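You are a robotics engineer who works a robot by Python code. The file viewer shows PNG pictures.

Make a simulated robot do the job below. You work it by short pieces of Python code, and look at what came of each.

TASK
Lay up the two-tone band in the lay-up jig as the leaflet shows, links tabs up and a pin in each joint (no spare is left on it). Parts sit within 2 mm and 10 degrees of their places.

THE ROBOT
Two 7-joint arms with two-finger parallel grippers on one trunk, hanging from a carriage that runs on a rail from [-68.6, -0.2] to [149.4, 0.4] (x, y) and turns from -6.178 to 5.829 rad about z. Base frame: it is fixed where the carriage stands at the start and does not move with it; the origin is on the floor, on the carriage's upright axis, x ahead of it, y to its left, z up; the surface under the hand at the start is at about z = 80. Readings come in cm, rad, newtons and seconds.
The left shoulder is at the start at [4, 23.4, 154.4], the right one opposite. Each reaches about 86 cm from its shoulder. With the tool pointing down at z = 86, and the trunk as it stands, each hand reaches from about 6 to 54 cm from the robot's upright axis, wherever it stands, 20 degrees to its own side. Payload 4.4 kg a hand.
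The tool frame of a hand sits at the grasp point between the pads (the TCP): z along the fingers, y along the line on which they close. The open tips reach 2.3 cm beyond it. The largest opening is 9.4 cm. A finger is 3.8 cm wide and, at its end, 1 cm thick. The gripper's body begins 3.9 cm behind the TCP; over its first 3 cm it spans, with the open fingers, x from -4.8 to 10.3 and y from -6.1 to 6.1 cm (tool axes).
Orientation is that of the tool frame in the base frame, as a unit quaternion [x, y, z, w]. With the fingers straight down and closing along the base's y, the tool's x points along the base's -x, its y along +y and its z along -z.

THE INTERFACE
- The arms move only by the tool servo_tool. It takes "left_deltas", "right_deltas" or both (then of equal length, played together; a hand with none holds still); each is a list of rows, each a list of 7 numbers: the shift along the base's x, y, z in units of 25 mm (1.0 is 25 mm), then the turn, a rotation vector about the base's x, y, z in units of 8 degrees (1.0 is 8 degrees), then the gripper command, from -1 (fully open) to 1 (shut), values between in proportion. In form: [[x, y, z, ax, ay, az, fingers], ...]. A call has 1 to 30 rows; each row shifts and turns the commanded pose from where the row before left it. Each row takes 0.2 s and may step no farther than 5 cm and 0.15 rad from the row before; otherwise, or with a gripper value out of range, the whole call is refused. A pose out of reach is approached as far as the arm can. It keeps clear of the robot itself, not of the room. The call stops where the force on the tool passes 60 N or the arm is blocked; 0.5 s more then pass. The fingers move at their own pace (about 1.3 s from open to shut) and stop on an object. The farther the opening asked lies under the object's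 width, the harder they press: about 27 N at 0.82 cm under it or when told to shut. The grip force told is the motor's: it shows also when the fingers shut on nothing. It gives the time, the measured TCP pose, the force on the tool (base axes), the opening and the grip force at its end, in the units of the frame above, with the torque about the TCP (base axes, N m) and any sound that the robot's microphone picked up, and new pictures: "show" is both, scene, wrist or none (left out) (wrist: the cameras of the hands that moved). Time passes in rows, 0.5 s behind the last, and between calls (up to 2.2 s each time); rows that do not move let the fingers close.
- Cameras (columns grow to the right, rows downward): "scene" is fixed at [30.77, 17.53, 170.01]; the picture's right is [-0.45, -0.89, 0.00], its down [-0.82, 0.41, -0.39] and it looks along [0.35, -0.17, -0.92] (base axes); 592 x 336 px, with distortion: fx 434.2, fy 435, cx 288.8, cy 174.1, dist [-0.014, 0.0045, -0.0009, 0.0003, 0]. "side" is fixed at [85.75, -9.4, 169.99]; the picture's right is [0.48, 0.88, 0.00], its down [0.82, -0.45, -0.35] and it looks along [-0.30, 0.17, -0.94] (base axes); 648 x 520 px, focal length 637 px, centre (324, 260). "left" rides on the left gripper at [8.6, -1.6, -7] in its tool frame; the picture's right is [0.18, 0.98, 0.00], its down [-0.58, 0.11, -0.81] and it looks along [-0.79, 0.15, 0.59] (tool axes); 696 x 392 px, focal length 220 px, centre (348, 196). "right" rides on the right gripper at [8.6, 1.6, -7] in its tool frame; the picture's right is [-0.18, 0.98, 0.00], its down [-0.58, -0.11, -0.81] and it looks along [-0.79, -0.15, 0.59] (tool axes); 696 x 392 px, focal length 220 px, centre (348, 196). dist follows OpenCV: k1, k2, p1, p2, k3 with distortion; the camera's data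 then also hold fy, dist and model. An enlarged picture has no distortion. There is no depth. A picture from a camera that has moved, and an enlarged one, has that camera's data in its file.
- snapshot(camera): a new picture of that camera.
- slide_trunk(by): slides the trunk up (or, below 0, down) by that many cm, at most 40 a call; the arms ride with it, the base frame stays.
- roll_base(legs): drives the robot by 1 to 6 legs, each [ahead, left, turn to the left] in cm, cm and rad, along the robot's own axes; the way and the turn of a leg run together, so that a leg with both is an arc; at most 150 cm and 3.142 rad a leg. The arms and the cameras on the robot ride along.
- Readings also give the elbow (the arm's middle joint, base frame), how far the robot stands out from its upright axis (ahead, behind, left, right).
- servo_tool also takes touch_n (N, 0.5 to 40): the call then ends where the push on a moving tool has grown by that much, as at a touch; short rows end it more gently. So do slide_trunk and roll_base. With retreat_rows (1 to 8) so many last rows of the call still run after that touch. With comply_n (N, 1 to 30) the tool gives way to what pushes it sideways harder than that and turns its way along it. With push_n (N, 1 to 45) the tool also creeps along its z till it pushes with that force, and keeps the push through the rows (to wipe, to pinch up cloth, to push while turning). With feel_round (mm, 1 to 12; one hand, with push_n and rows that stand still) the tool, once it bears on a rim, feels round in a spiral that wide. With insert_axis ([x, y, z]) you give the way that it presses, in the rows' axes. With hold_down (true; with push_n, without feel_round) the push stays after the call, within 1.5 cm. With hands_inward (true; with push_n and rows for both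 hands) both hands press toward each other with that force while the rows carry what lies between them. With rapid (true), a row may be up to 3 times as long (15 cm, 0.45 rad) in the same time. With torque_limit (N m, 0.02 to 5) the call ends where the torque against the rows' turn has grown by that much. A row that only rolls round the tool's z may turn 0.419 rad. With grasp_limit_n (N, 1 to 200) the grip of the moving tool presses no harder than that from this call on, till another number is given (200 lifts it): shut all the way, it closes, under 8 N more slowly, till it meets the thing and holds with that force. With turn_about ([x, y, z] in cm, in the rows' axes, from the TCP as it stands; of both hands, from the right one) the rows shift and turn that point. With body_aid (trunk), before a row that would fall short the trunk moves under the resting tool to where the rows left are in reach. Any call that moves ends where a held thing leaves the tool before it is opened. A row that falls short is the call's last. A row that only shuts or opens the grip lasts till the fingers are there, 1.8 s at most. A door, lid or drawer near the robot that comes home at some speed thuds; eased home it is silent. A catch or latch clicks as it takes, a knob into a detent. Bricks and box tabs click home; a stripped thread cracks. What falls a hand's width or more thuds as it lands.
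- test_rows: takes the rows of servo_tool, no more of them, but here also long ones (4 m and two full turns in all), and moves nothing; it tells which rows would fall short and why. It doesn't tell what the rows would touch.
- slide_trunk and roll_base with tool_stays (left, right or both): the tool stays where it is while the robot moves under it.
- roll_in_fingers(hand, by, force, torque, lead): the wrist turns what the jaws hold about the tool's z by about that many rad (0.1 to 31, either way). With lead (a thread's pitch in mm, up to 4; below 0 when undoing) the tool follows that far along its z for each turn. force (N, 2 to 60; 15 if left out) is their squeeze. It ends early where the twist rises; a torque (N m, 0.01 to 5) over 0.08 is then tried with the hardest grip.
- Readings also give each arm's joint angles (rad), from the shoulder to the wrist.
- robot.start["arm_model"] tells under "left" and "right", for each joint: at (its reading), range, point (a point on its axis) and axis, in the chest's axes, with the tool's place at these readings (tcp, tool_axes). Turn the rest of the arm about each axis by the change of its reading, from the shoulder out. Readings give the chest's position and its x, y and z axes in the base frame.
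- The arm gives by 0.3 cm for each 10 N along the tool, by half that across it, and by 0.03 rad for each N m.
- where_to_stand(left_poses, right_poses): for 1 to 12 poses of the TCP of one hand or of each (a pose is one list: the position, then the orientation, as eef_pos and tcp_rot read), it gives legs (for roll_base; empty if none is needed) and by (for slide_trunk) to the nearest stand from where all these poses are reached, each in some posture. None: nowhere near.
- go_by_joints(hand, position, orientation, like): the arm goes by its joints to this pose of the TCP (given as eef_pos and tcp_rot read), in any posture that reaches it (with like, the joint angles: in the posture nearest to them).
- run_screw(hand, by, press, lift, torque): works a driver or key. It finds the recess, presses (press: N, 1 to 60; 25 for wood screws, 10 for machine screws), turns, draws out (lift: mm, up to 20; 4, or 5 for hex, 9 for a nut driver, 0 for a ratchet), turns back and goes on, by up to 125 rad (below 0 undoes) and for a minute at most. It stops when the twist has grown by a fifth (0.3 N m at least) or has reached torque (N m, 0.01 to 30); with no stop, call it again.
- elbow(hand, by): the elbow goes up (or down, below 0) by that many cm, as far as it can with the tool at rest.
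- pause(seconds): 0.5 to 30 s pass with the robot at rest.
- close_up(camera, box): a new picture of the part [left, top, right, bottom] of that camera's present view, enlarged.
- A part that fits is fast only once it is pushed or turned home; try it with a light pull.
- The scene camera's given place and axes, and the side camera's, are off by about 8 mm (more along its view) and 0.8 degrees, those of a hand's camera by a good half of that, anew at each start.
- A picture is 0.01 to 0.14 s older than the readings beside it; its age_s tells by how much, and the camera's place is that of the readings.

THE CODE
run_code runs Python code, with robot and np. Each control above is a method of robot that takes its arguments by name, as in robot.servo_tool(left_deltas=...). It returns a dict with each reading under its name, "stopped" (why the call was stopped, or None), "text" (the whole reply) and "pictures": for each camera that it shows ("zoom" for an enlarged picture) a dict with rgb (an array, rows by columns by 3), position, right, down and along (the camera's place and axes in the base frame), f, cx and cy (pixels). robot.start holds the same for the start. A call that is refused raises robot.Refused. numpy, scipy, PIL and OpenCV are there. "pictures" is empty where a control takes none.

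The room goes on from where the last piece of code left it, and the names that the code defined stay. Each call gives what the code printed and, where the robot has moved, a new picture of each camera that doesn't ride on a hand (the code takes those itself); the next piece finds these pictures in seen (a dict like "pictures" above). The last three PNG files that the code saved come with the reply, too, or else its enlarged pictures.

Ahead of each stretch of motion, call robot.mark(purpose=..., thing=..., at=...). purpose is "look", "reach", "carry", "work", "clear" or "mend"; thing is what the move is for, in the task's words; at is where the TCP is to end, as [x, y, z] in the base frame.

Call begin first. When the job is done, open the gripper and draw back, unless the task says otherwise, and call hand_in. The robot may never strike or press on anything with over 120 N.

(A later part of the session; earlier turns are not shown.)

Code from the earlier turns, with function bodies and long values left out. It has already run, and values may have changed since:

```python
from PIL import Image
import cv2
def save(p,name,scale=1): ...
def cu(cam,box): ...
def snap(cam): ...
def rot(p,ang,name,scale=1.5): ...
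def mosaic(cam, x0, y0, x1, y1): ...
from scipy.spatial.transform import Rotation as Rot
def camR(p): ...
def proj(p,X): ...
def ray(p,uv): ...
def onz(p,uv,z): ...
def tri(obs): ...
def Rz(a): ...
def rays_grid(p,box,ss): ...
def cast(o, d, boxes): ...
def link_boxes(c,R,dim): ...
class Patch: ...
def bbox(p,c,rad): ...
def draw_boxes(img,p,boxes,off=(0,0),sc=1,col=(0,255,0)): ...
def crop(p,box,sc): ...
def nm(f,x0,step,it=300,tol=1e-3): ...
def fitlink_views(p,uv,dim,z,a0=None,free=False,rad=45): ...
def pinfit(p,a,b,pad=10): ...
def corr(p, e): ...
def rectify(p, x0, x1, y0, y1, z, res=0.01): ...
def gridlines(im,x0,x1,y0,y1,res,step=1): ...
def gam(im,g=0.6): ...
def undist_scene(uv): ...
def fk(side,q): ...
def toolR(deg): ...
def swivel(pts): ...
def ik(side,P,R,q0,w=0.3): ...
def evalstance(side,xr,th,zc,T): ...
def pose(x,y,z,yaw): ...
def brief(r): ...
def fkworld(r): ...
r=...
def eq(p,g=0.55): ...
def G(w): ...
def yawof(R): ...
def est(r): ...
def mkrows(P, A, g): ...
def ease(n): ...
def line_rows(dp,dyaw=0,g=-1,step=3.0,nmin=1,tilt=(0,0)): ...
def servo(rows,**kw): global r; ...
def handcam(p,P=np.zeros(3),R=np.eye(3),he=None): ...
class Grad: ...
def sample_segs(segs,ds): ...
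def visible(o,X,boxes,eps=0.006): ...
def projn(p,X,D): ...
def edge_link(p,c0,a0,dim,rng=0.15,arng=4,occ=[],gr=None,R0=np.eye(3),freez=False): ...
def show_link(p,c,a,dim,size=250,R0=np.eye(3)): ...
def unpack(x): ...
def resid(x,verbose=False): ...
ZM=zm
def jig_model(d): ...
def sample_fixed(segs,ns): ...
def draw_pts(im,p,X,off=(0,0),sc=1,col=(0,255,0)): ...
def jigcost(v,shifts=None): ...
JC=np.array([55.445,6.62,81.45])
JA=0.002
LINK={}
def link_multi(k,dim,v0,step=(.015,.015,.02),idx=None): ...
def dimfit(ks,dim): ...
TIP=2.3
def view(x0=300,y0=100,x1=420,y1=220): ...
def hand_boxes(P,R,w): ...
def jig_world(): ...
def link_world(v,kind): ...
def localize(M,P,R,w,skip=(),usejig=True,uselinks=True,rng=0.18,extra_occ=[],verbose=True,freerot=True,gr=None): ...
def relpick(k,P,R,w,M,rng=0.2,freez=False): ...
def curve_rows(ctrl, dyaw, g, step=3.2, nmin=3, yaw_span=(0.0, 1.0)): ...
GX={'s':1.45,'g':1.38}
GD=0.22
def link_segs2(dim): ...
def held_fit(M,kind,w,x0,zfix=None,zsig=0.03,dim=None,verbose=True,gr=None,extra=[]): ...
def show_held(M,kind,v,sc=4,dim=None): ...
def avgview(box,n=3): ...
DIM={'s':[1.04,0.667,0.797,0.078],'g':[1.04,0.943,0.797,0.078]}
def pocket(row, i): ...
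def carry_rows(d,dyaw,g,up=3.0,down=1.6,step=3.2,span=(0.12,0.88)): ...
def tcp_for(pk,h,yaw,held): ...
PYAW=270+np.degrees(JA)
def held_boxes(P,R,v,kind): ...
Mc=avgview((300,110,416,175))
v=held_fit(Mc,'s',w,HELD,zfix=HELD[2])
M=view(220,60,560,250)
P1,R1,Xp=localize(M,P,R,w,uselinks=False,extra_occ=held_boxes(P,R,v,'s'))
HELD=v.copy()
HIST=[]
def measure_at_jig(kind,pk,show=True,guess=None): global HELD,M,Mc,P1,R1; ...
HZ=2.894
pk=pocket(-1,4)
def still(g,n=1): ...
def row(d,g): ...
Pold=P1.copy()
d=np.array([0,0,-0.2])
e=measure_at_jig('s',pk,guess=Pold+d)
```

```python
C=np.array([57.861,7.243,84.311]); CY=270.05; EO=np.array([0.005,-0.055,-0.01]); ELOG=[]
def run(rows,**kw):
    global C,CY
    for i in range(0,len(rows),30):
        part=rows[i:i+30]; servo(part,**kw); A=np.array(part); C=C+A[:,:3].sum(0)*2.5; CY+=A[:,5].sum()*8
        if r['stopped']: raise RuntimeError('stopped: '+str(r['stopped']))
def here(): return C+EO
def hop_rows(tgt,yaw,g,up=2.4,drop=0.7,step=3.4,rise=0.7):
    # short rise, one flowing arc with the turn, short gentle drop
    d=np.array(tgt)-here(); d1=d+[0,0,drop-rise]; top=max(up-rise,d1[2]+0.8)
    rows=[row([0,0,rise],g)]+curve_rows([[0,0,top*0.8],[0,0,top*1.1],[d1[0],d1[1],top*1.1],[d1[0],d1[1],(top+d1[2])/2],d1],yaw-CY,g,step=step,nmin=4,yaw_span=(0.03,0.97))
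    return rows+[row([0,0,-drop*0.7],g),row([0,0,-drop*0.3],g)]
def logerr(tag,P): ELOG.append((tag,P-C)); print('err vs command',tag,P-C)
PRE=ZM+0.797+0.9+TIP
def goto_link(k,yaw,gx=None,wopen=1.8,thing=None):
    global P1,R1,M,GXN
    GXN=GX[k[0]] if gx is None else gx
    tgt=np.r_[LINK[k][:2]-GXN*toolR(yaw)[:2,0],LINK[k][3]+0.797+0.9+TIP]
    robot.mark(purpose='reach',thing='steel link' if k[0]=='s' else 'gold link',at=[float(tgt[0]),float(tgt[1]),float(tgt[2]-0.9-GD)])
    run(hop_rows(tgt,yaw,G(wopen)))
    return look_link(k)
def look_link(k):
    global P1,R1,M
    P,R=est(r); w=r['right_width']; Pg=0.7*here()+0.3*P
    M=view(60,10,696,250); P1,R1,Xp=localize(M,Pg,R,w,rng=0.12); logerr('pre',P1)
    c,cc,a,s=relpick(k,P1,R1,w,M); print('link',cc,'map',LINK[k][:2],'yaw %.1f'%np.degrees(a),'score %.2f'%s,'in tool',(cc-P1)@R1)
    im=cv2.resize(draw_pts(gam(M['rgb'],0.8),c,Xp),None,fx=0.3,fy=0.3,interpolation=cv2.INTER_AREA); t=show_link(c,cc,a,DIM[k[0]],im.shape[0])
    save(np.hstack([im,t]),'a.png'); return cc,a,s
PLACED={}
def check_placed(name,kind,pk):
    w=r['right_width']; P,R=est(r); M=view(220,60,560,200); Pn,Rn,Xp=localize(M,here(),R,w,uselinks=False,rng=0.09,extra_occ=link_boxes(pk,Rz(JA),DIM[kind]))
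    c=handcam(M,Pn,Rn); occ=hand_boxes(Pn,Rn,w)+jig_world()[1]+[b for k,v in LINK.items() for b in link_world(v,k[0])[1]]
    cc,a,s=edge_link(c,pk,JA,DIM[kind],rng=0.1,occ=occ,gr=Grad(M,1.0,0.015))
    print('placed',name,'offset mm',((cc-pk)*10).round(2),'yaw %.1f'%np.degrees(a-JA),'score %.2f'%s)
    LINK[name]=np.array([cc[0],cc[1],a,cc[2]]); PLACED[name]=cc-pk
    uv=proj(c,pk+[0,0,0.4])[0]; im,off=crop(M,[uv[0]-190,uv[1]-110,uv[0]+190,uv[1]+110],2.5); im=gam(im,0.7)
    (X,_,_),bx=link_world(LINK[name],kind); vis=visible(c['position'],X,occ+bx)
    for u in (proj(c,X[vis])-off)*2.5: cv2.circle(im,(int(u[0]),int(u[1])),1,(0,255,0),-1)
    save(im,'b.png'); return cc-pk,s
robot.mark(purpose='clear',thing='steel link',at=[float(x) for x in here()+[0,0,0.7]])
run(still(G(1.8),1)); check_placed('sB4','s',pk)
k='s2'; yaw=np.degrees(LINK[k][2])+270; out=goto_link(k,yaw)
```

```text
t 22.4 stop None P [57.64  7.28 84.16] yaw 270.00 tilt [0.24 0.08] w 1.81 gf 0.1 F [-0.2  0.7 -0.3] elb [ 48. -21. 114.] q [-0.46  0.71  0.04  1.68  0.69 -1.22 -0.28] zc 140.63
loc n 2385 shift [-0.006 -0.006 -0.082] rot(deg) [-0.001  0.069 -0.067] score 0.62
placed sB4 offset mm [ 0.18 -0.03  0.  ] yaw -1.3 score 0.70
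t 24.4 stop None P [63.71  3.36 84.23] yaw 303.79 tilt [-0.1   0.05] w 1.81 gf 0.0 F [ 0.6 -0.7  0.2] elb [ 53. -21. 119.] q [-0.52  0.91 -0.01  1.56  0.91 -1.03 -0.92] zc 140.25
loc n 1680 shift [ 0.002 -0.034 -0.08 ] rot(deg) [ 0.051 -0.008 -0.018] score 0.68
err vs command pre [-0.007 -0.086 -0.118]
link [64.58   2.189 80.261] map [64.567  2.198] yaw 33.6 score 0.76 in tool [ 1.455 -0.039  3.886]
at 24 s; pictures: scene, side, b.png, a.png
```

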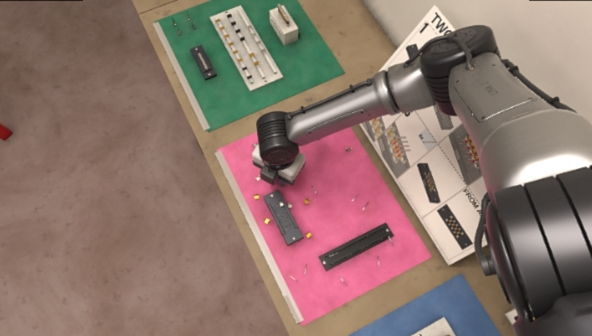

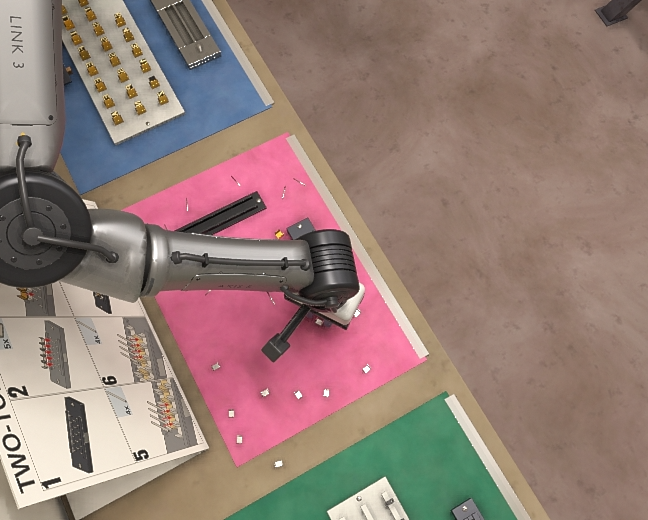

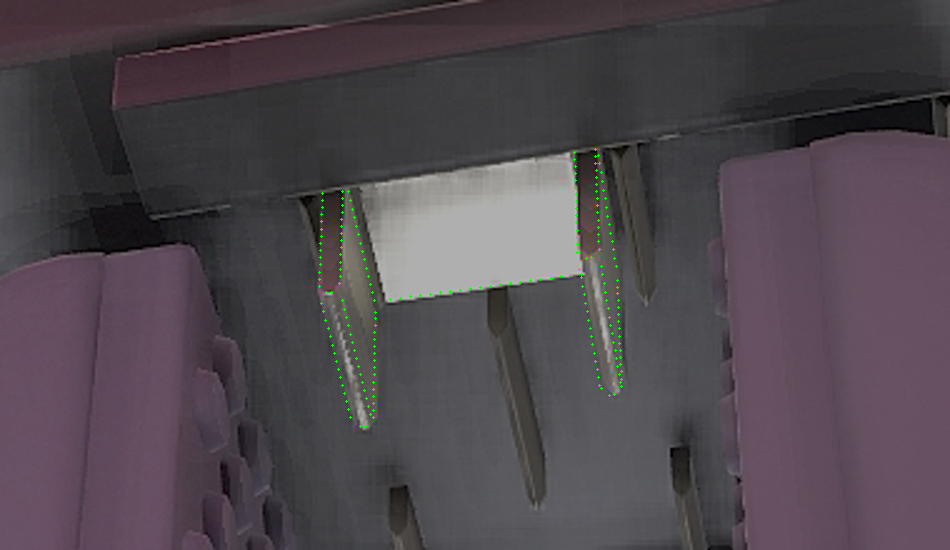

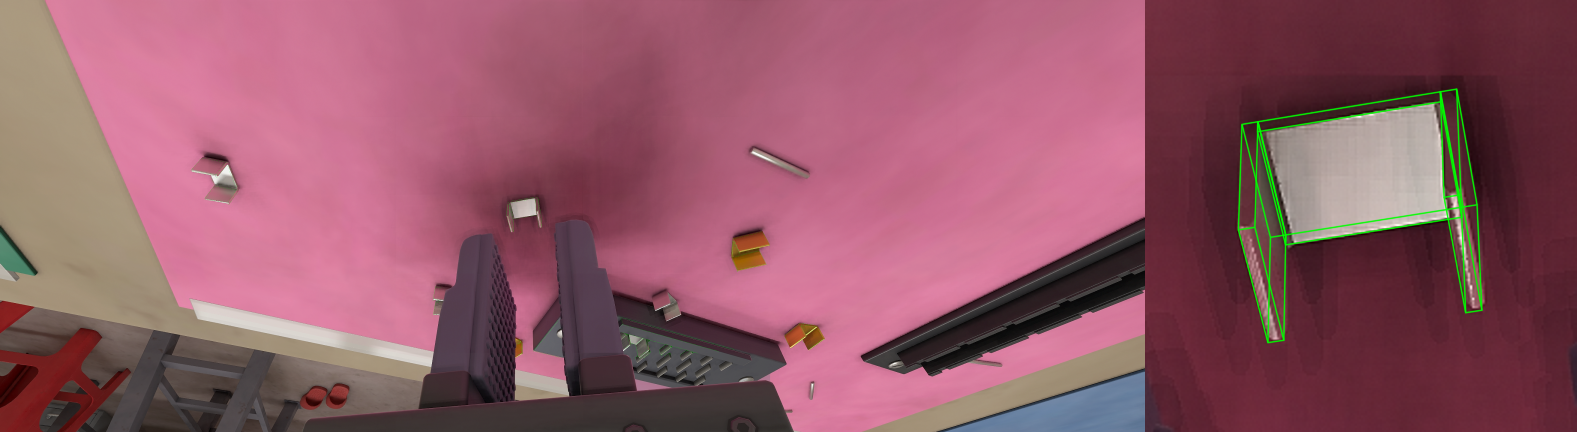

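```python
def grasp_link(k,cc,force=6,wopen=1.8):
    global P1,R1,HELD,HZ,EO,M,Mc
    yaw=yawof(R1); tgt=np.r_[cc[:2]-GXN*toolR(yaw)[:2,0],cc[2]+0.797-GD+TIP]
    d=tgt-P1; EO=P1-C; g=G(wopen)
    run([row([d[0],d[1],d[2]*0.45],g),row([0,0,d[2]*0.4],g),row([0,0,d[2]*0.15],g)]+still(g,1)+still(1,1),grasp_limit_n=force)
    P,R=est(r); w=r['right_width']; zb=cc[2]; old=LINK.pop(k)
    M=view(60,10,696,250); P1,R1,Xp=localize(M,here(),R,w,rng=0.09,extra_occ=link_world(old,k[0])[1]); logerr('grasp',P1); EO=P1-C
    HZ=P1[2]-zb-(R1@[GXN,0,0])[2]*-1
    Mc=avgview((300,110,416,175) if GXN>0 else (310,135,426,200),2); HELD=held_fit(Mc,k[0],w,[GXN,0,HZ,0,0,0],zfix=HZ,zsig=0.015); v2=held_fit(Mc,k[0],w,HELD)
    print('HZ',HZ,'width',w); save(show_held(Mc,k[0],HELD,3),'b.png')
    assert 0.97<w<1.1
def carry_link(kind,pk,h=1.1,bias=(0,0)):
    global P1,R1,HELD,EO,M,Mc
    tgt=tcp_for(pk+[bias[0],bias[1],0],h,PYAW,HELD)
    robot.mark(purpose='carry',thing='steel link' if kind=='s' else 'gold link',at=[float(tgt[0]),float(tgt[1]),84.6])
    run(hop_rows(tgt,PYAW,1,up=2.9,drop=0.6))
    w=r['right_width']; assert 0.97<w<1.1
    Mc=avgview((300,110,416,175) if HELD[0]>0 else (310,135,426,200),2); old=HELD.copy(); HELD=held_fit(Mc,kind,w,HELD,zfix=HZ,zsig=0.015); save(show_held(Mc,kind,HELD,3),'b.png')
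    return at_jig(kind,pk,'hover')
def at_jig(kind,pk,tag,show=True):
    global P1,R1,EO,M
    P,R=est(r); w=r['right_width']
    M=view(200,60,560,200); P1,R1,Xp=localize(M,here(),R,w,uselinks=False,rng=0.15 if tag=='hover' else 0.09,extra_occ=held_boxes(P,R,HELD,kind) if kind else []); logerr(tag,P1); EO=P1-C
    e=P1+R1@HELD[:3]-pk; print(tag,'tcp',P1,'yaw %.2f'%yawof(R1),'tilt',np.degrees(R1[:2,2]).round(2),'part rel place',e)
    if show: save(draw_pts(gam(M['rgb'],0.7),handcam(M,P1,R1),Xp)[150:750,450:1450],'a.png',1)
    return e
cc,a,s=out; grasp_link('s2',cc)
pk=pocket(-1,0); e=carry_link('s',pk)
```

```text
t 26.3 stop None P [63.68  3.27 83.1 ] yaw 303.54 tilt [-0.05  0.16] w 1.01 gf 4.5 F [ 0.9  0.3 -0.4] elb [ 52. -21. 118.] q [-0.49  0.89 -0.03  1.52  0.9  -1.02 -0.94] zc 140.24
loc n 1027 shift [-0.046 -0.005  0.046] rot(deg) [-0.024 -0.07   0.102] score 0.70
err vs command grasp [-0.052 -0.092 -0.072]
held base [1.436 0.023 2.921] rot [-1.6 -0.1  0.5] score 0.838
held base [1.48  0.035 2.863] rot [-2.  -0.3  0.3] score 0.842
HZ 2.9204708179792522 width 1.01
t 28.4 stop None P [52.91  7.22 85.43] yaw 269.84 tilt [0.08 0.24] w 1.01 gf 4.7 F [ 1.6 -0.3  0.3] elb [ 46. -23. 113.] q [-0.52  0.66  0.04  1.84  0.61 -1.28 -0.18] zc 140.36
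held base [1.437 0.023 2.919] rot [-1.5  0.3  0. ] score 0.831
loc n 2265 shift [-0.007 -0.008  0.04 ] rot(deg) [-0.001  0.01  -0.033] score 0.60
err vs command hover [-0.059 -0.099 -0.032]
hover tcp [53.06   7.169 85.51 ] yaw 269.80 tilt [0.07 0.24] part rel place [-0.011  0.004  1.135]
at 28 s; pictures: scene, side, b.png, a.png
```

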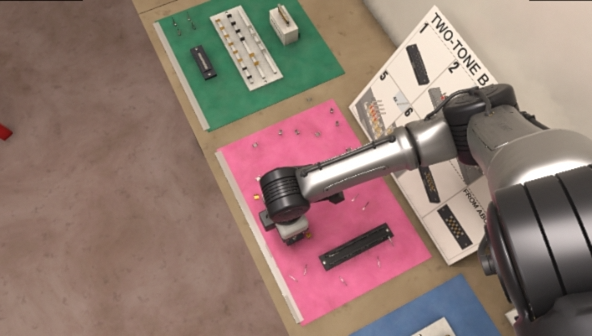

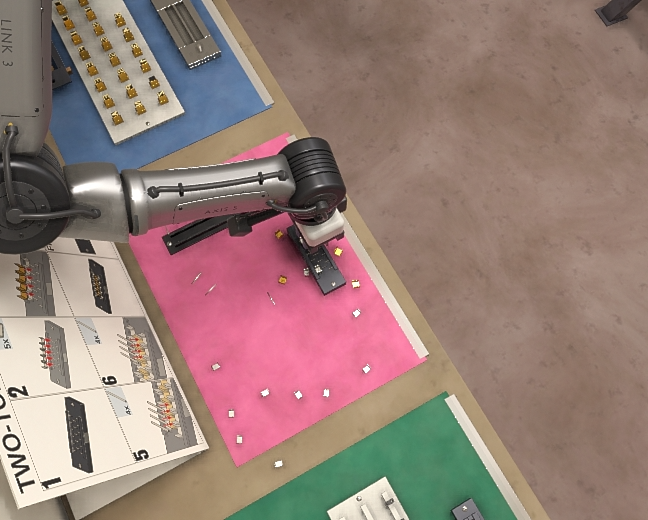

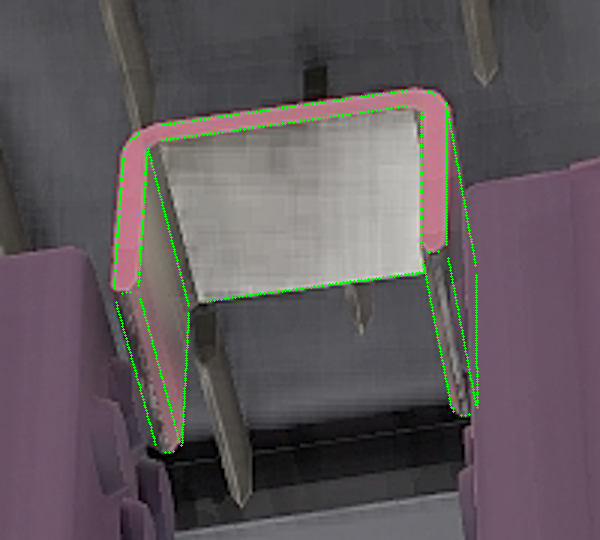

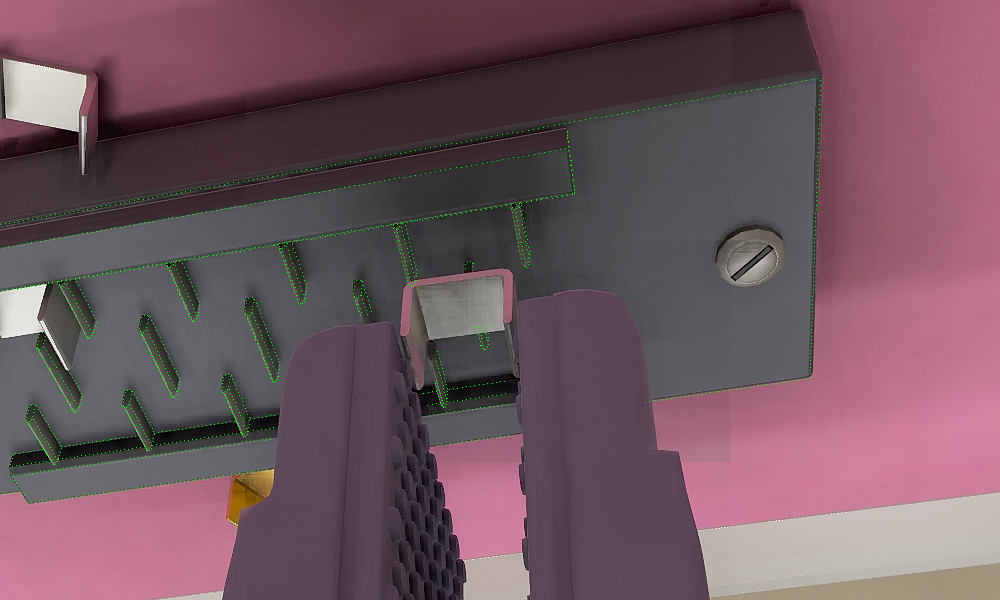

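```python
ZREL=JC[2]+0.797+0.055+TIP
def lower_link(kind,pk,e,bias=(0,0),zrel=None):
    d=np.array([bias[0]-e[0],bias[1]-e[1],(zrel or ZREL)-P1[2]])
    run([row([d[0],d[1],min(0,d[2]*0.3)],1),row([0,0,d[2]*0.4],1),row([0,0,d[2]*0.22],1),row([0,0,d[2]*0.08+max(0,d[2]*0.3)],1)]+still(1,1))
    return at_jig(kind,pk,'low')
def release(name,kind,pk,wopen=1.8):
    robot.mark(purpose='clear',thing='steel link' if kind=='s' else 'gold link',at=[float(x) for x in here()+[0,0,0.7]])
    run(still(G(wopen),1)); return check_placed(name,kind,pk)
e=lower_link('s',pk,e)
if max(abs(e[0]),abs(e[1]))<0.04: print(release('sB0','s',pk))
```

```text
t 29.5 stop None P [53.17  7.15 84.57] yaw 269.84 tilt [0.08 0.08] w 1.01 gf 4.7 F [0.7 0.3 1. ] elb [ 45. -22. 113.] q [-0.51  0.66  0.02  1.81  0.61 -1.26 -0.19] zc 140.36
loc n 2110 shift [ 0.05  -0.011  0.016] rot(deg) [0.011 0.005 0.01 ] score 0.61
err vs command low [-0.009 -0.111 -0.016]
low tcp [53.121  7.153 84.618] yaw 269.85 tilt [0.08 0.09] part rel place [ 0.052 -0.019  0.247]
at 30 s; pictures: scene, side, a.png
```

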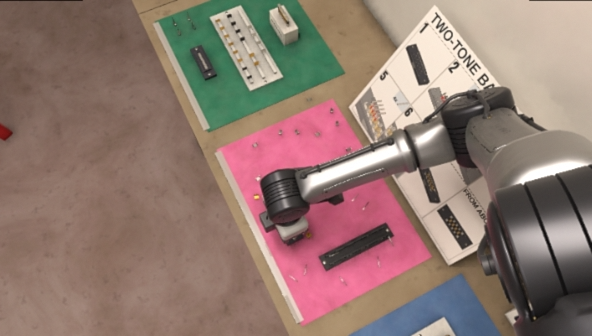

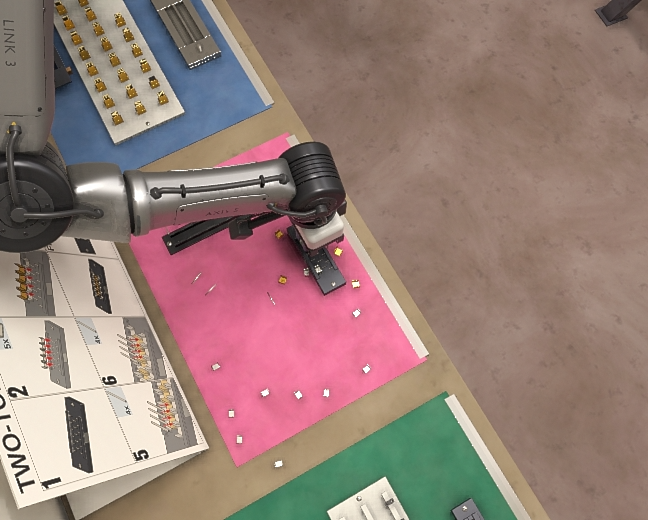

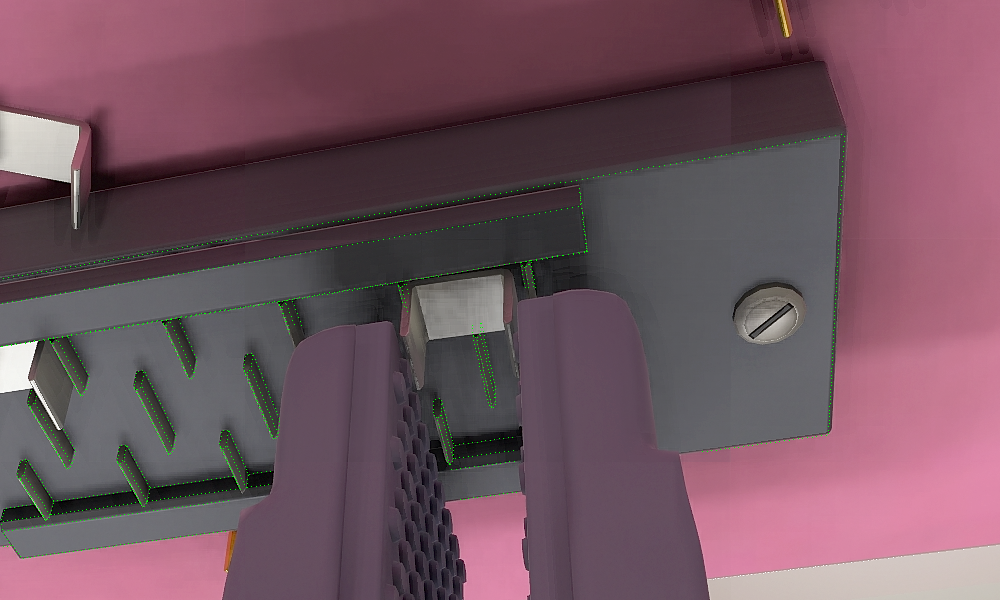

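```python
print(release('sB0','s',pk))
```

```text
t 30.3 stop None P [53.04  7.27 84.43] yaw 269.84 tilt [0.08 0.24] w 1.82 gf 0.0 F [ 0.6 -0.3  0.2] elb [ 45. -22. 113.] q [-0.51  0.66  0.02  1.81  0.61 -1.26 -0.19] zc 140.36
loc n 2142 shift [0.015 0.047 0.005] rot(deg) [-0.043  0.007  0.053] score 0.60
placed sB0 offset mm [-0.06  0.39  0.  ] yaw -0.9 score 0.71
(array([-0.006,  0.039,  0.   ]), np.float64(0.7066978770291155))
at 30 s; pictures: scene, side, b.png
```

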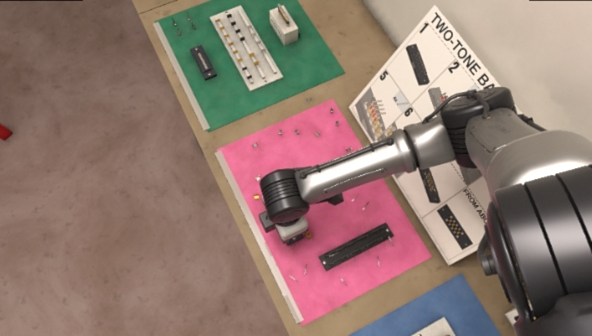

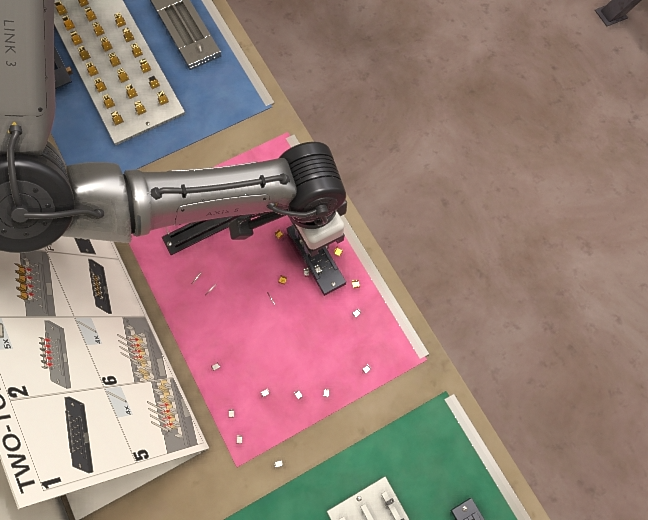

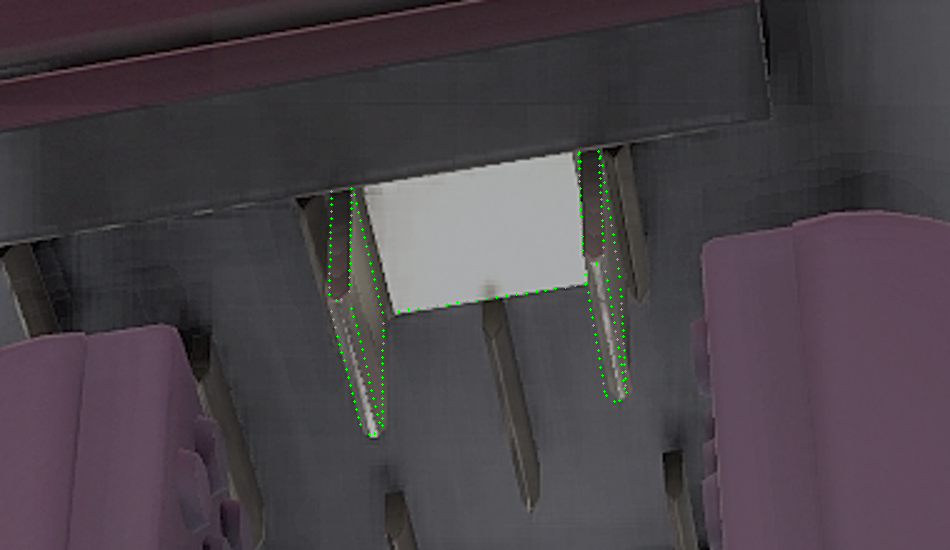

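```python
ESS=np.array([0.005,-0.062,-0.015]); EO=ESS.copy()
def grasp_link(k,cc,force=6,wopen=1.8):
    global P1,R1,HELD,HZ,EO,M,Mc
    yaw=yawof(R1); tgt=np.r_[cc[:2]-GXN*toolR(yaw)[:2,0],cc[2]+0.797-GD+TIP]
    EO=0.5*(P1-C)+0.5*ESS; d=tgt-here(); g=G(wopen)
    run([row([d[0],d[1],d[2]*0.45],g),row([0,0,d[2]*0.4],g),row([0,0,d[2]*0.15],g)]+still(g,1)+still(1,1),grasp_limit_n=force)
    P,R=est(r); w=r['right_width']; zb=cc[2]; old=LINK.pop(k)
    M=view(60,10,696,250); P1,R1,Xp=localize(M,here(),R,w,rng=0.09,extra_occ=link_world(old,k[0])[1]); logerr('grasp',P1); EO=ESS.copy()
    HZ=P1[2]-zb+(R1@[GXN,0,0])[2]
    Mc=avgview((300,110,416,175) if GXN>0 else (310,135,426,200),2); HELD=held_fit(Mc,k[0],w,[GXN,0,HZ,0,0,0],zfix=HZ,zsig=0.015); v2=held_fit(Mc,k[0],w,HELD)
    print('HZ',HZ,'width',w); save(show_held(Mc,k[0],HELD,3),'b.png')
    assert 0.97<w<1.1
def lower_link(kind,pk,e,bias=(0,0),zrel=None,trust=0.2):
    global EO
    ex=ESS+trust*(P1-C-ESS); now=C+ex; ee=e+(now-P1)
    d=np.array([bias[0]-ee[0],bias[1]-ee[1],(zrel or ZREL)-now[2]]); EO=ex
    run([row([d[0],d[1],d[2]*0.3],1),row([0,0,d[2]*0.4],1),row([0,0,d[2]*0.22],1),row([0,0,d[2]*0.08],1)]+still(1,3))
    return at_jig(kind,pk,'low')
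def release(name,kind,pk,wopen=1.8):
    global EO
    robot.mark(purpose='clear',thing='steel link' if kind=='s' else 'gold link',at=[float(x) for x in here()+[0,0,0.7]])
    run(still(G(wopen),1)); o=check_placed(name,kind,pk); EO=ESS.copy(); return o
k='s3'; out=goto_link(k,np.degrees(LINK[k][2])+90)
```

```text
t 33.0 stop None P [74.96 -0.73 84.13] yaw 234.00 tilt [-0.05  0.1 ] w 1.82 gf 0.0 F [ 0.4 -0.5  1.3] elb [ 51. -18. 114.] q [-0.33  0.76  0.31  1.16  0.9  -1.18 -0.25] zc 140.36
loc n 1465 shift [-0.029  0.043 -0.013] rot(deg) [-0.082 -0.001 -0.029] score 0.63
err vs command pre [-0.035 -0.022 -0.063]
link [74.114 -1.859 80.261] map [74.093 -1.84 ] yaw 143.6 score 0.73 in tool [ 1.461 -0.088  3.949]
at 33 s; pictures: scene, side, a.png
```

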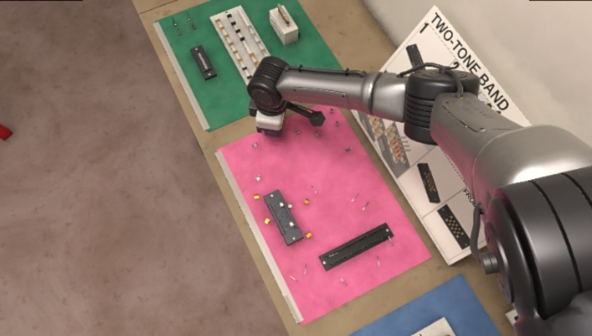

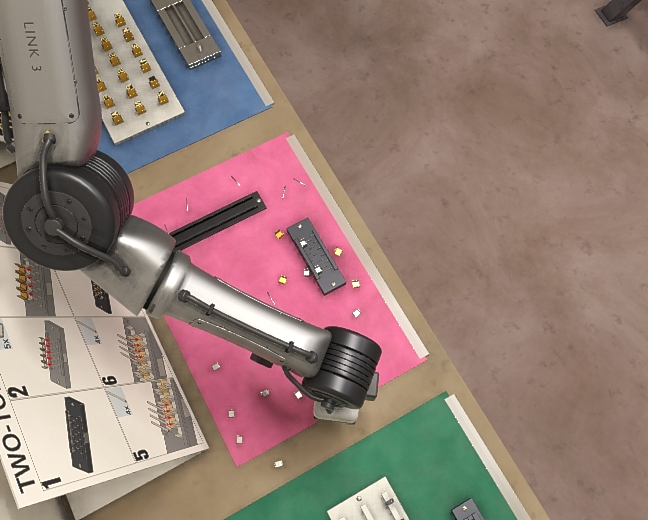

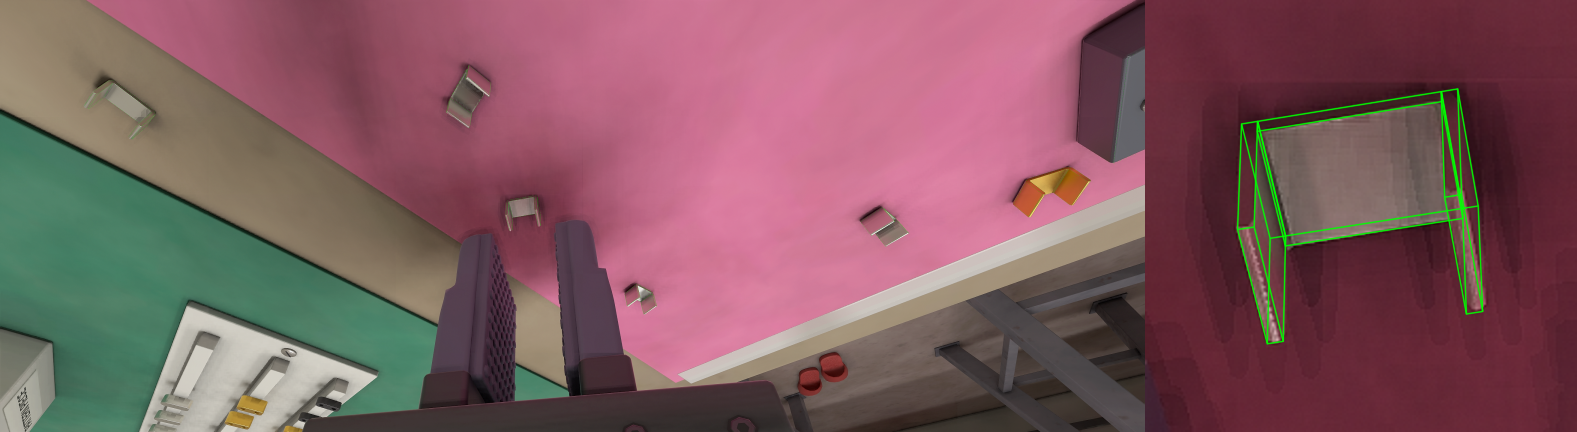

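```python
cc,a,s=out; grasp_link('s3',cc)
pk=pocket(-1,1); e=carry_link('s',pk)
assert max(abs(e[0]),abs(e[1]))<0.2
e=lower_link('s',pk,e,bias=(0,-0.01)); print(r.get('right_mean force'))
```

```text
t 34.8 stop None P [74.82 -0.6  83.11] yaw 233.75 tilt [-0.1  -0.05] w 1.0 gf 4.7 F [-0.2  0.7  0.9] elb [ 51. -17. 114.] q [-0.31  0.75  0.3   1.11  0.89 -1.16 -0.26] zc 140.36
loc n 1120 shift [-0.048  0.044  0.002] rot(deg) [-0.003  0.064 -0.039] score 0.62
err vs command grasp [-0.063  0.002 -0.037]
held base [1.442 0.025 2.884] rot [-1.  -0.3  0.1] score 0.820
held base [1.442 0.025 2.884] rot [-1.  -0.3  0.1] score 0.820
HZ 2.882750356840112 width 1.0
t 37.4 stop None P [54.16  7.07 85.36] yaw 270.00 tilt [-0.24  0.24] w 1.0 gf 4.7 F [ 0.5 -0.2  0.4] elb [ 46. -22. 114.] q [-0.52  0.68  0.05  1.81  0.64 -1.27 -0.21] zc 140.37
held base [1.444 0.019 2.882] rot [-1.  -0.3  0.1] score 0.831
loc n 2189 shift [-0.068 -0.049  0.02 ] rot(deg) [ 0.005 -0.011  0.008] score 0.61
err vs command hover [-0.063 -0.111  0.005]
hover tcp [54.2    7.135 85.453] yaw 270.01 tilt [-0.23  0.25] part rel place [-0.077 -0.04   1.115]
t 38.9 stop None P [54.25  7.13 84.56] yaw 270.00 tilt [-0.24  0.24] w 1.0 gf 4.9 F [-0.2 -0.4  0.3] elb [ 46. -22. 113.] q [-0.5   0.67  0.04  1.78  0.63 -1.25 -0.22] zc 140.37
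loc n 2008 shift [ 0.027 -0.061  0.04 ] rot(deg) [-0.037  0.008  0.031] score 0.60
err vs command low [ 0.019 -0.133  0.029]
low tcp [54.304  7.104 84.642] yaw 270.03 tilt [-0.25  0.21] part rel place [ 0.027 -0.073  0.305]
[0.15, 0.6, 0.16]
at 39 s; pictures: scene, side, b.png, a.png
```

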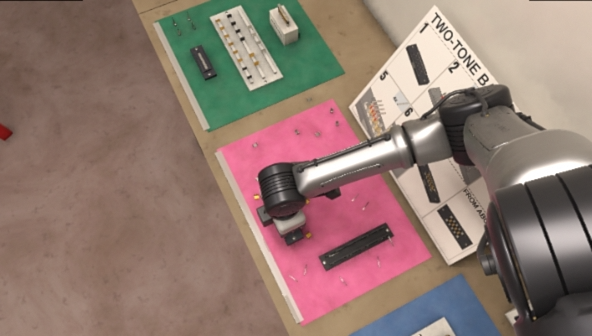

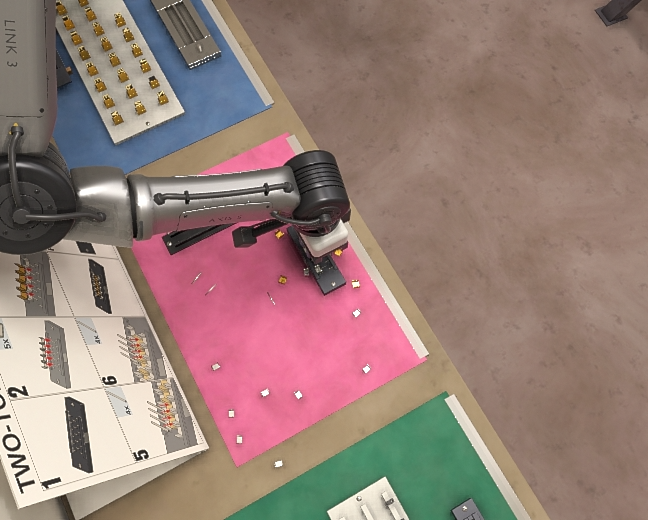

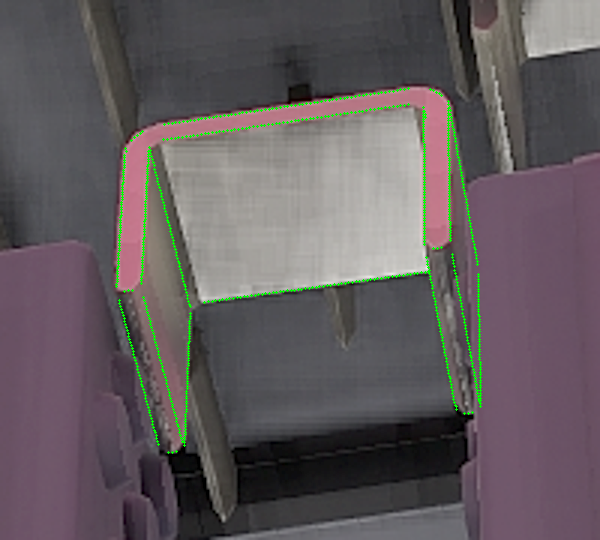

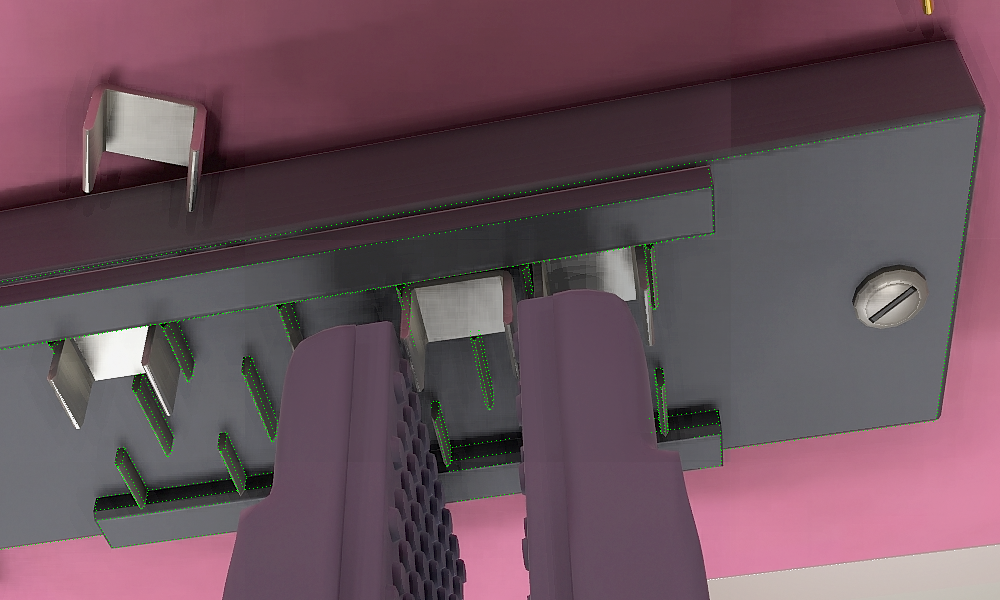

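```python
def trim(kind,pk,e,bias=(0,0),gain=0.75,zrel=None):
    d=np.array([bias[0]-e[0],bias[1]-e[1],(zrel or ZREL)-P1[2]])*gain
    run([row(d,1)]+still(1,2)); return at_jig(kind,pk,'trim')
e=trim('s',pk,e,bias=(0,-0.01))
if abs(e[0])<0.06 and abs(e[1]+0.01)<0.04: print(release('sB1','s',pk))
```

```text
t 39.6 stop None P [54.22  7.12 84.55] yaw 270.00 tilt [-0.24  0.24] w 1.0 gf 5.2 F [ 0.1  0.3 -0.4] elb [ 46. -22. 113.] q [-0.5   0.67  0.04  1.78  0.63 -1.25 -0.22] zc 140.37
loc n 2012 shift [-0.064  0.012 -0.01 ] rot(deg) [-0.02  -0.032 -0.021] score 0.62
err vs command trim [-0.045 -0.121  0.019]
trim tcp [54.22   7.163 84.602] yaw 269.98 tilt [-0.21  0.22] part rel place [-0.057 -0.013  0.264]
t 40.4 stop None P [54.22  7.13 84.55] yaw 270.00 tilt [-0.24  0.24] w 1.83 gf 0.0 F [0.2 0.1 0.3] elb [ 46. -22. 113.] q [-0.5   0.67  0.04  1.78  0.63 -1.25 -0.22] zc 140.37
loc n 1929 shift [ 0.004  0.023 -0.012] rot(deg) [ 0.022 -0.033 -0.018] score 0.61
placed sB1 offset mm [0.45 0.23 0.  ] yaw -1.6 score 0.68
(array([0.045, 0.023, 0.   ]), np.float64(0.6774704246901249))
at 40 s; pictures: scene, side, a.png, b.png
```

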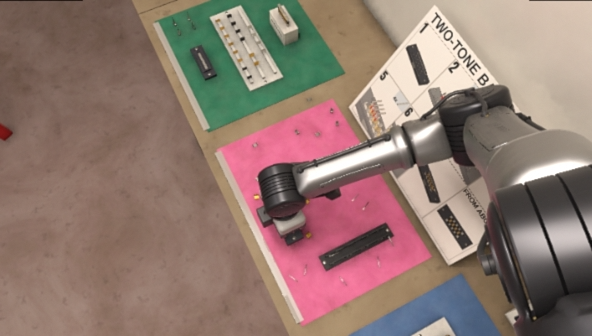

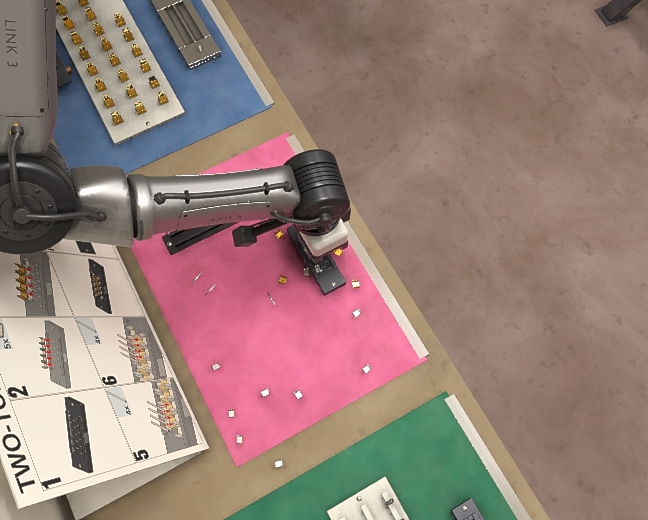

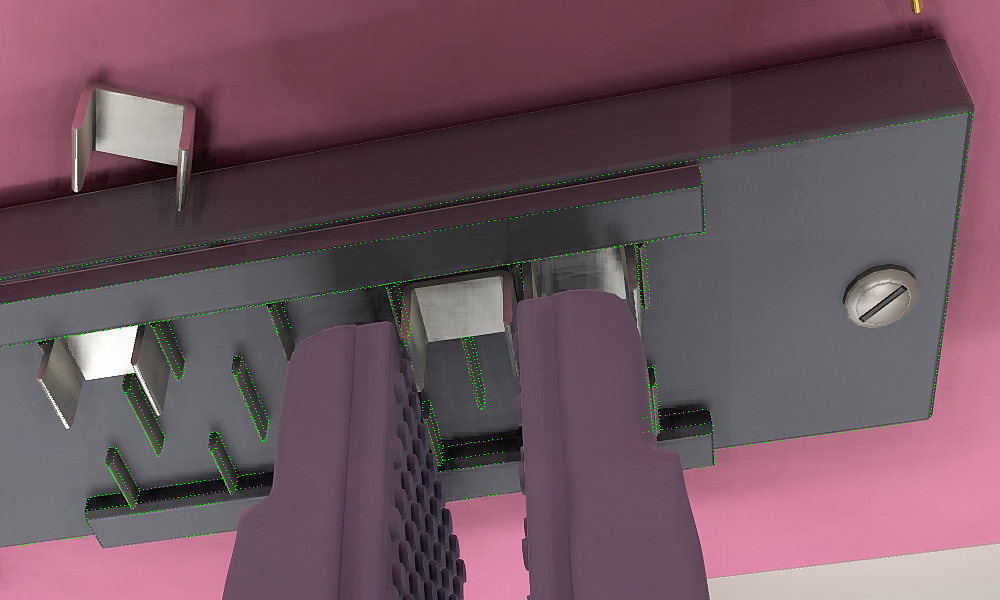

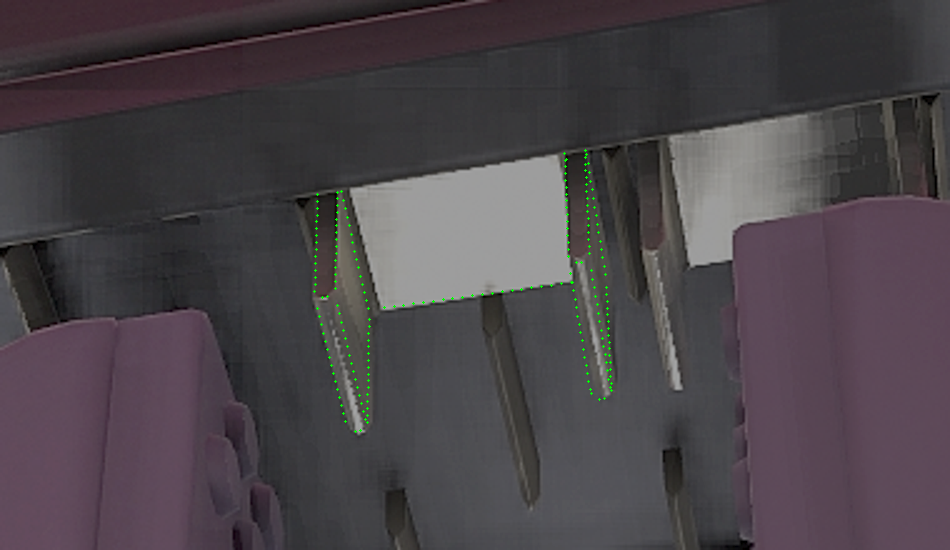

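```python
ESS=np.array([-0.01,-0.09,0.005]); EO=ESS.copy()
import io,contextlib,os
def brief(r):
    R=Rot.from_quat(r['right_tcp_rot']).as_matrix(); e=r['right_elbow']
    print('t',r['t'],r['stopped'] or '','w',r['right_width'],'F',np.array(r.get('right_mean force',r['right_ft_force'])).round(1),'elb',np.round(e),'leaf %.0f'%((e[1]+19.45)*.872+(e[2]-80.3)*.489),'q7',r['right_joint angles'][6])
def load(n): return np.array(Image.open(n))
def compose(ims,h=300):
    out=np.hstack([cv2.resize(i,(int(i.shape[1]*h/i.shape[0]),h),interpolation=cv2.INTER_AREA) for i in ims])
    for n in('a.png','b.png'):
        if os.path.exists(n): os.remove(n)
    save(out,'c.png')
def link_cycle(k,yaw,rowi,i,name,bias,tol=(0.065,0.045),gx=None,skipgoto=False):
    global pk,e,out
    ims=[]
    try:
        if not skipgoto: out=goto_link(k,yaw,gx=gx); ims.append(load('a.png')[:,-432:])
        cc,a,s=out
        assert s>0.62 and np.linalg.norm(cc[:2]-LINK[k][:2])<0.1, 'link not where expected'
        grasp_link(k,cc); pk=pocket(rowi,i); e=carry_link(k[0],pk,bias=bias); ims.append(load('b.png'))
        assert max(abs(e[0]),abs(e[1]))<0.2 and np.abs(np.degrees(HELD[3:])).max()<6
        e=lower_link(k[0],pk,e,bias=bias)
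        for t in range(2):
            if abs(e[0]-bias[0])<tol[0] and abs(e[1]-bias[1])<tol[1] and P1[2]>ZREL-0.035: break
            e=trim(k[0],pk,e,bias=bias)
        assert abs(e[0]-bias[0])<tol[0]+.015 and abs(e[1]-bias[1])<tol[1]+.01
        release(name,k[0],pk); ims.append(load('b.png'))
        compose(ims)
    except AssertionError as ex:
        print('HALT',ex); import traceback; traceback.print_exc()
link_cycle('s6',np.degrees(LINK['s6'][2])+270,-1,2,'sB2',(0,-0.015))
```

```text
t 43.1  w 1.83 F [-0.5 -0.7 -0.9] elb [ 52. -22. 118.] leaf 16 q7 -0.843
loc n 2563 shift [ 0.002  0.057 -0.047] rot(deg) [-0.066  0.084  0.009] score 0.71
err vs command pre [-0.032  0.001 -0.06 ]
link [72.441 -5.379 80.261] map [72.44  -5.377] yaw 5.6 score 0.76 in tool [ 1.54  -0.02   3.934]
t 45.0  w 1.02 F [-0.1  0.   0.2] elb [ 52. -22. 118.] leaf 16 q7 -0.873
loc n 2151 shift [0.02  0.05  0.009] rot(deg) [-0.067  0.04  -0.015] score 0.70
err vs command grasp [-0.002  0.005 -0.018]
held base [ 1.409 -0.059  2.894] rot [ 5.3 -0.9 -0.1] score 0.855
held base [ 1.385 -0.065  2.926] rot [ 5.4 -0.7  0. ] score 0.856
HZ 2.8923078592061886 width 1.02
t 47.7  w 1.02 F [-0.3  0.1 -0.4] elb [ 47. -22. 114.] leaf 14 q7 -0.218
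held base [ 1.408 -0.062  2.896] rot [ 5.6 -0.7  0.5] score 0.813
loc n 2132 shift [-0.006  0.099  0.011] rot(deg) [ 0.005  0.059 -0.049] score 0.59
err vs command hover [-0.016  0.009  0.016]
hover tcp [55.379  7.238 85.455] yaw 270.03 tilt [-0.06  0.17] part rel place [-0.007  0.094  1.105]
t 49.1  w 1.02 F [0.4 0.5 0.1] elb [ 47. -21. 113.] leaf 15 q7 -0.229
loc n 1907 shift [ 0.03   0.028 -0.025] rot(deg) [-0.014  0.03  -0.061] score 0.60
err vs command low [ 0.018 -0.042 -0.018]
low tcp [55.416  7.158 84.577] yaw 270.02 tilt [-0.11  0.07] part rel place [0.027 0.008 0.229]
t 49.9  w 1.82 F [0.2 0.3 0.2] elb [ 47. -21. 113.] leaf 15 q7 -0.229
loc n 1855 shift [-0.01   0.    -0.018] rot(deg) [ 0.027  0.019 -0.07 ] score 0.61
placed sB2 offset mm [0.1  0.39 0.  ] yaw 2.5 score 0.69
at 50 s; pictures: scene, side, c.png
```

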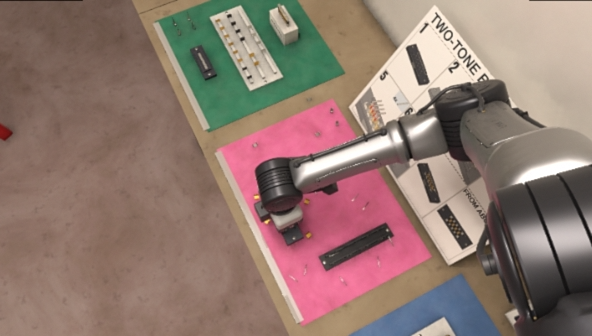

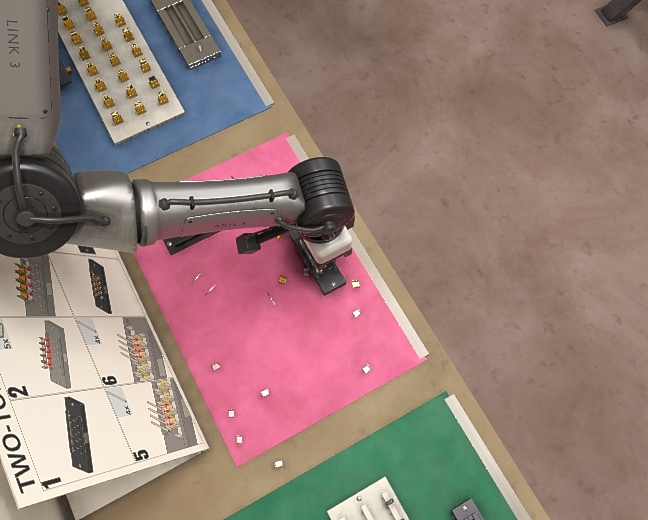

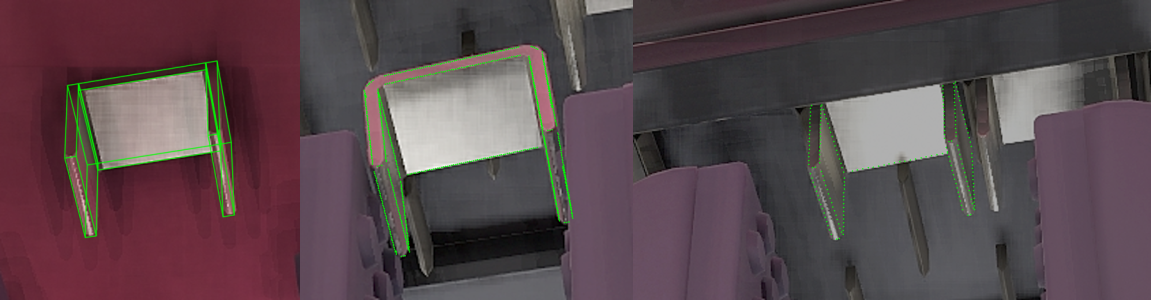

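```python
ESS=np.array([-0.005,-0.07,-0.005]); EO=ESS.copy()
link_cycle('s1',np.degrees(LINK['s1'][2])+90,-1,3,'sB3',(0,-0.025))
```

```text
t 52.9  w 1.82 F [-0.8 -0.9  0. ] elb [ 44. -14. 108.] leaf 18 q7 0.585
loc n 1286 shift [-0.001  0.003 -0.019] rot(deg) [0.062 0.052 0.004] score 0.64
err vs command pre [-0.023 -0.021 -0.056]
link [66.02   7.607 80.261] map [66.023  7.611] yaw 102.8 score 0.75 in tool [ 1.439 -0.064  3.95 ]
t 54.8  w 1.01 F [0.  0.  0.3] elb [ 45. -14. 108.] leaf 19 q7 0.572
loc n 1019 shift [0.037 0.046 0.016] rot(deg) [0.047 0.14  0.009] score 0.61
err vs command grasp [ 0.024  0.    -0.015]
held base [1.461 0.041 2.894] rot [-3.2 -1.   0.2] score 0.807
held base [1.465 0.042 2.887] rot [-3.2 -1.2  0.1] score 0.807
HZ 2.8959850187295677 width 1.01
t 57.9  w 1.04 F [-0.5 -0.2  0.1] elb [ 47. -22. 114.] leaf 15 q7 -0.246
held base [1.458 0.038 2.895] rot [-3.1 -0.7 -0.1] score 0.809
loc n 2132 shift [ 0.009  0.024 -0.031] rot(deg) [0.019 0.002 0.013] score 0.63
err vs command hover [ 0.004 -0.046 -0.036]
hover tcp [56.694  7.208 85.413] yaw 269.77 tilt [-0.33  0.02] part rel place [-0.013  0.003  1.068]
t 59.4  w 1.01 F [0.  0.1 0.5] elb [ 47. -21. 113.] leaf 15 q7 -0.257
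loc n 2036 shift [-0.018  0.046 -0.028] rot(deg) [ 0.007 -0.006  0.014] score 0.63
err vs command low [-0.021 -0.02  -0.039]
low tcp [56.688  7.225 84.574] yaw 269.77 tilt [-0.32  0.01] part rel place [-0.018  0.02   0.229]
t 60.2  w 1.83 F [0.2 0.1 0. ] elb [ 47. -21. 114.] leaf 15 q7 -0.248
loc n 2060 shift [-0.015  0.016 -0.005] rot(deg) [ 0.017  0.015 -0.042] score 0.62
placed sB3 offset mm [-0.01 -0.03  0.  ] yaw -0.3 score 0.70
at 60 s; pictures: scene, side, c.png
```

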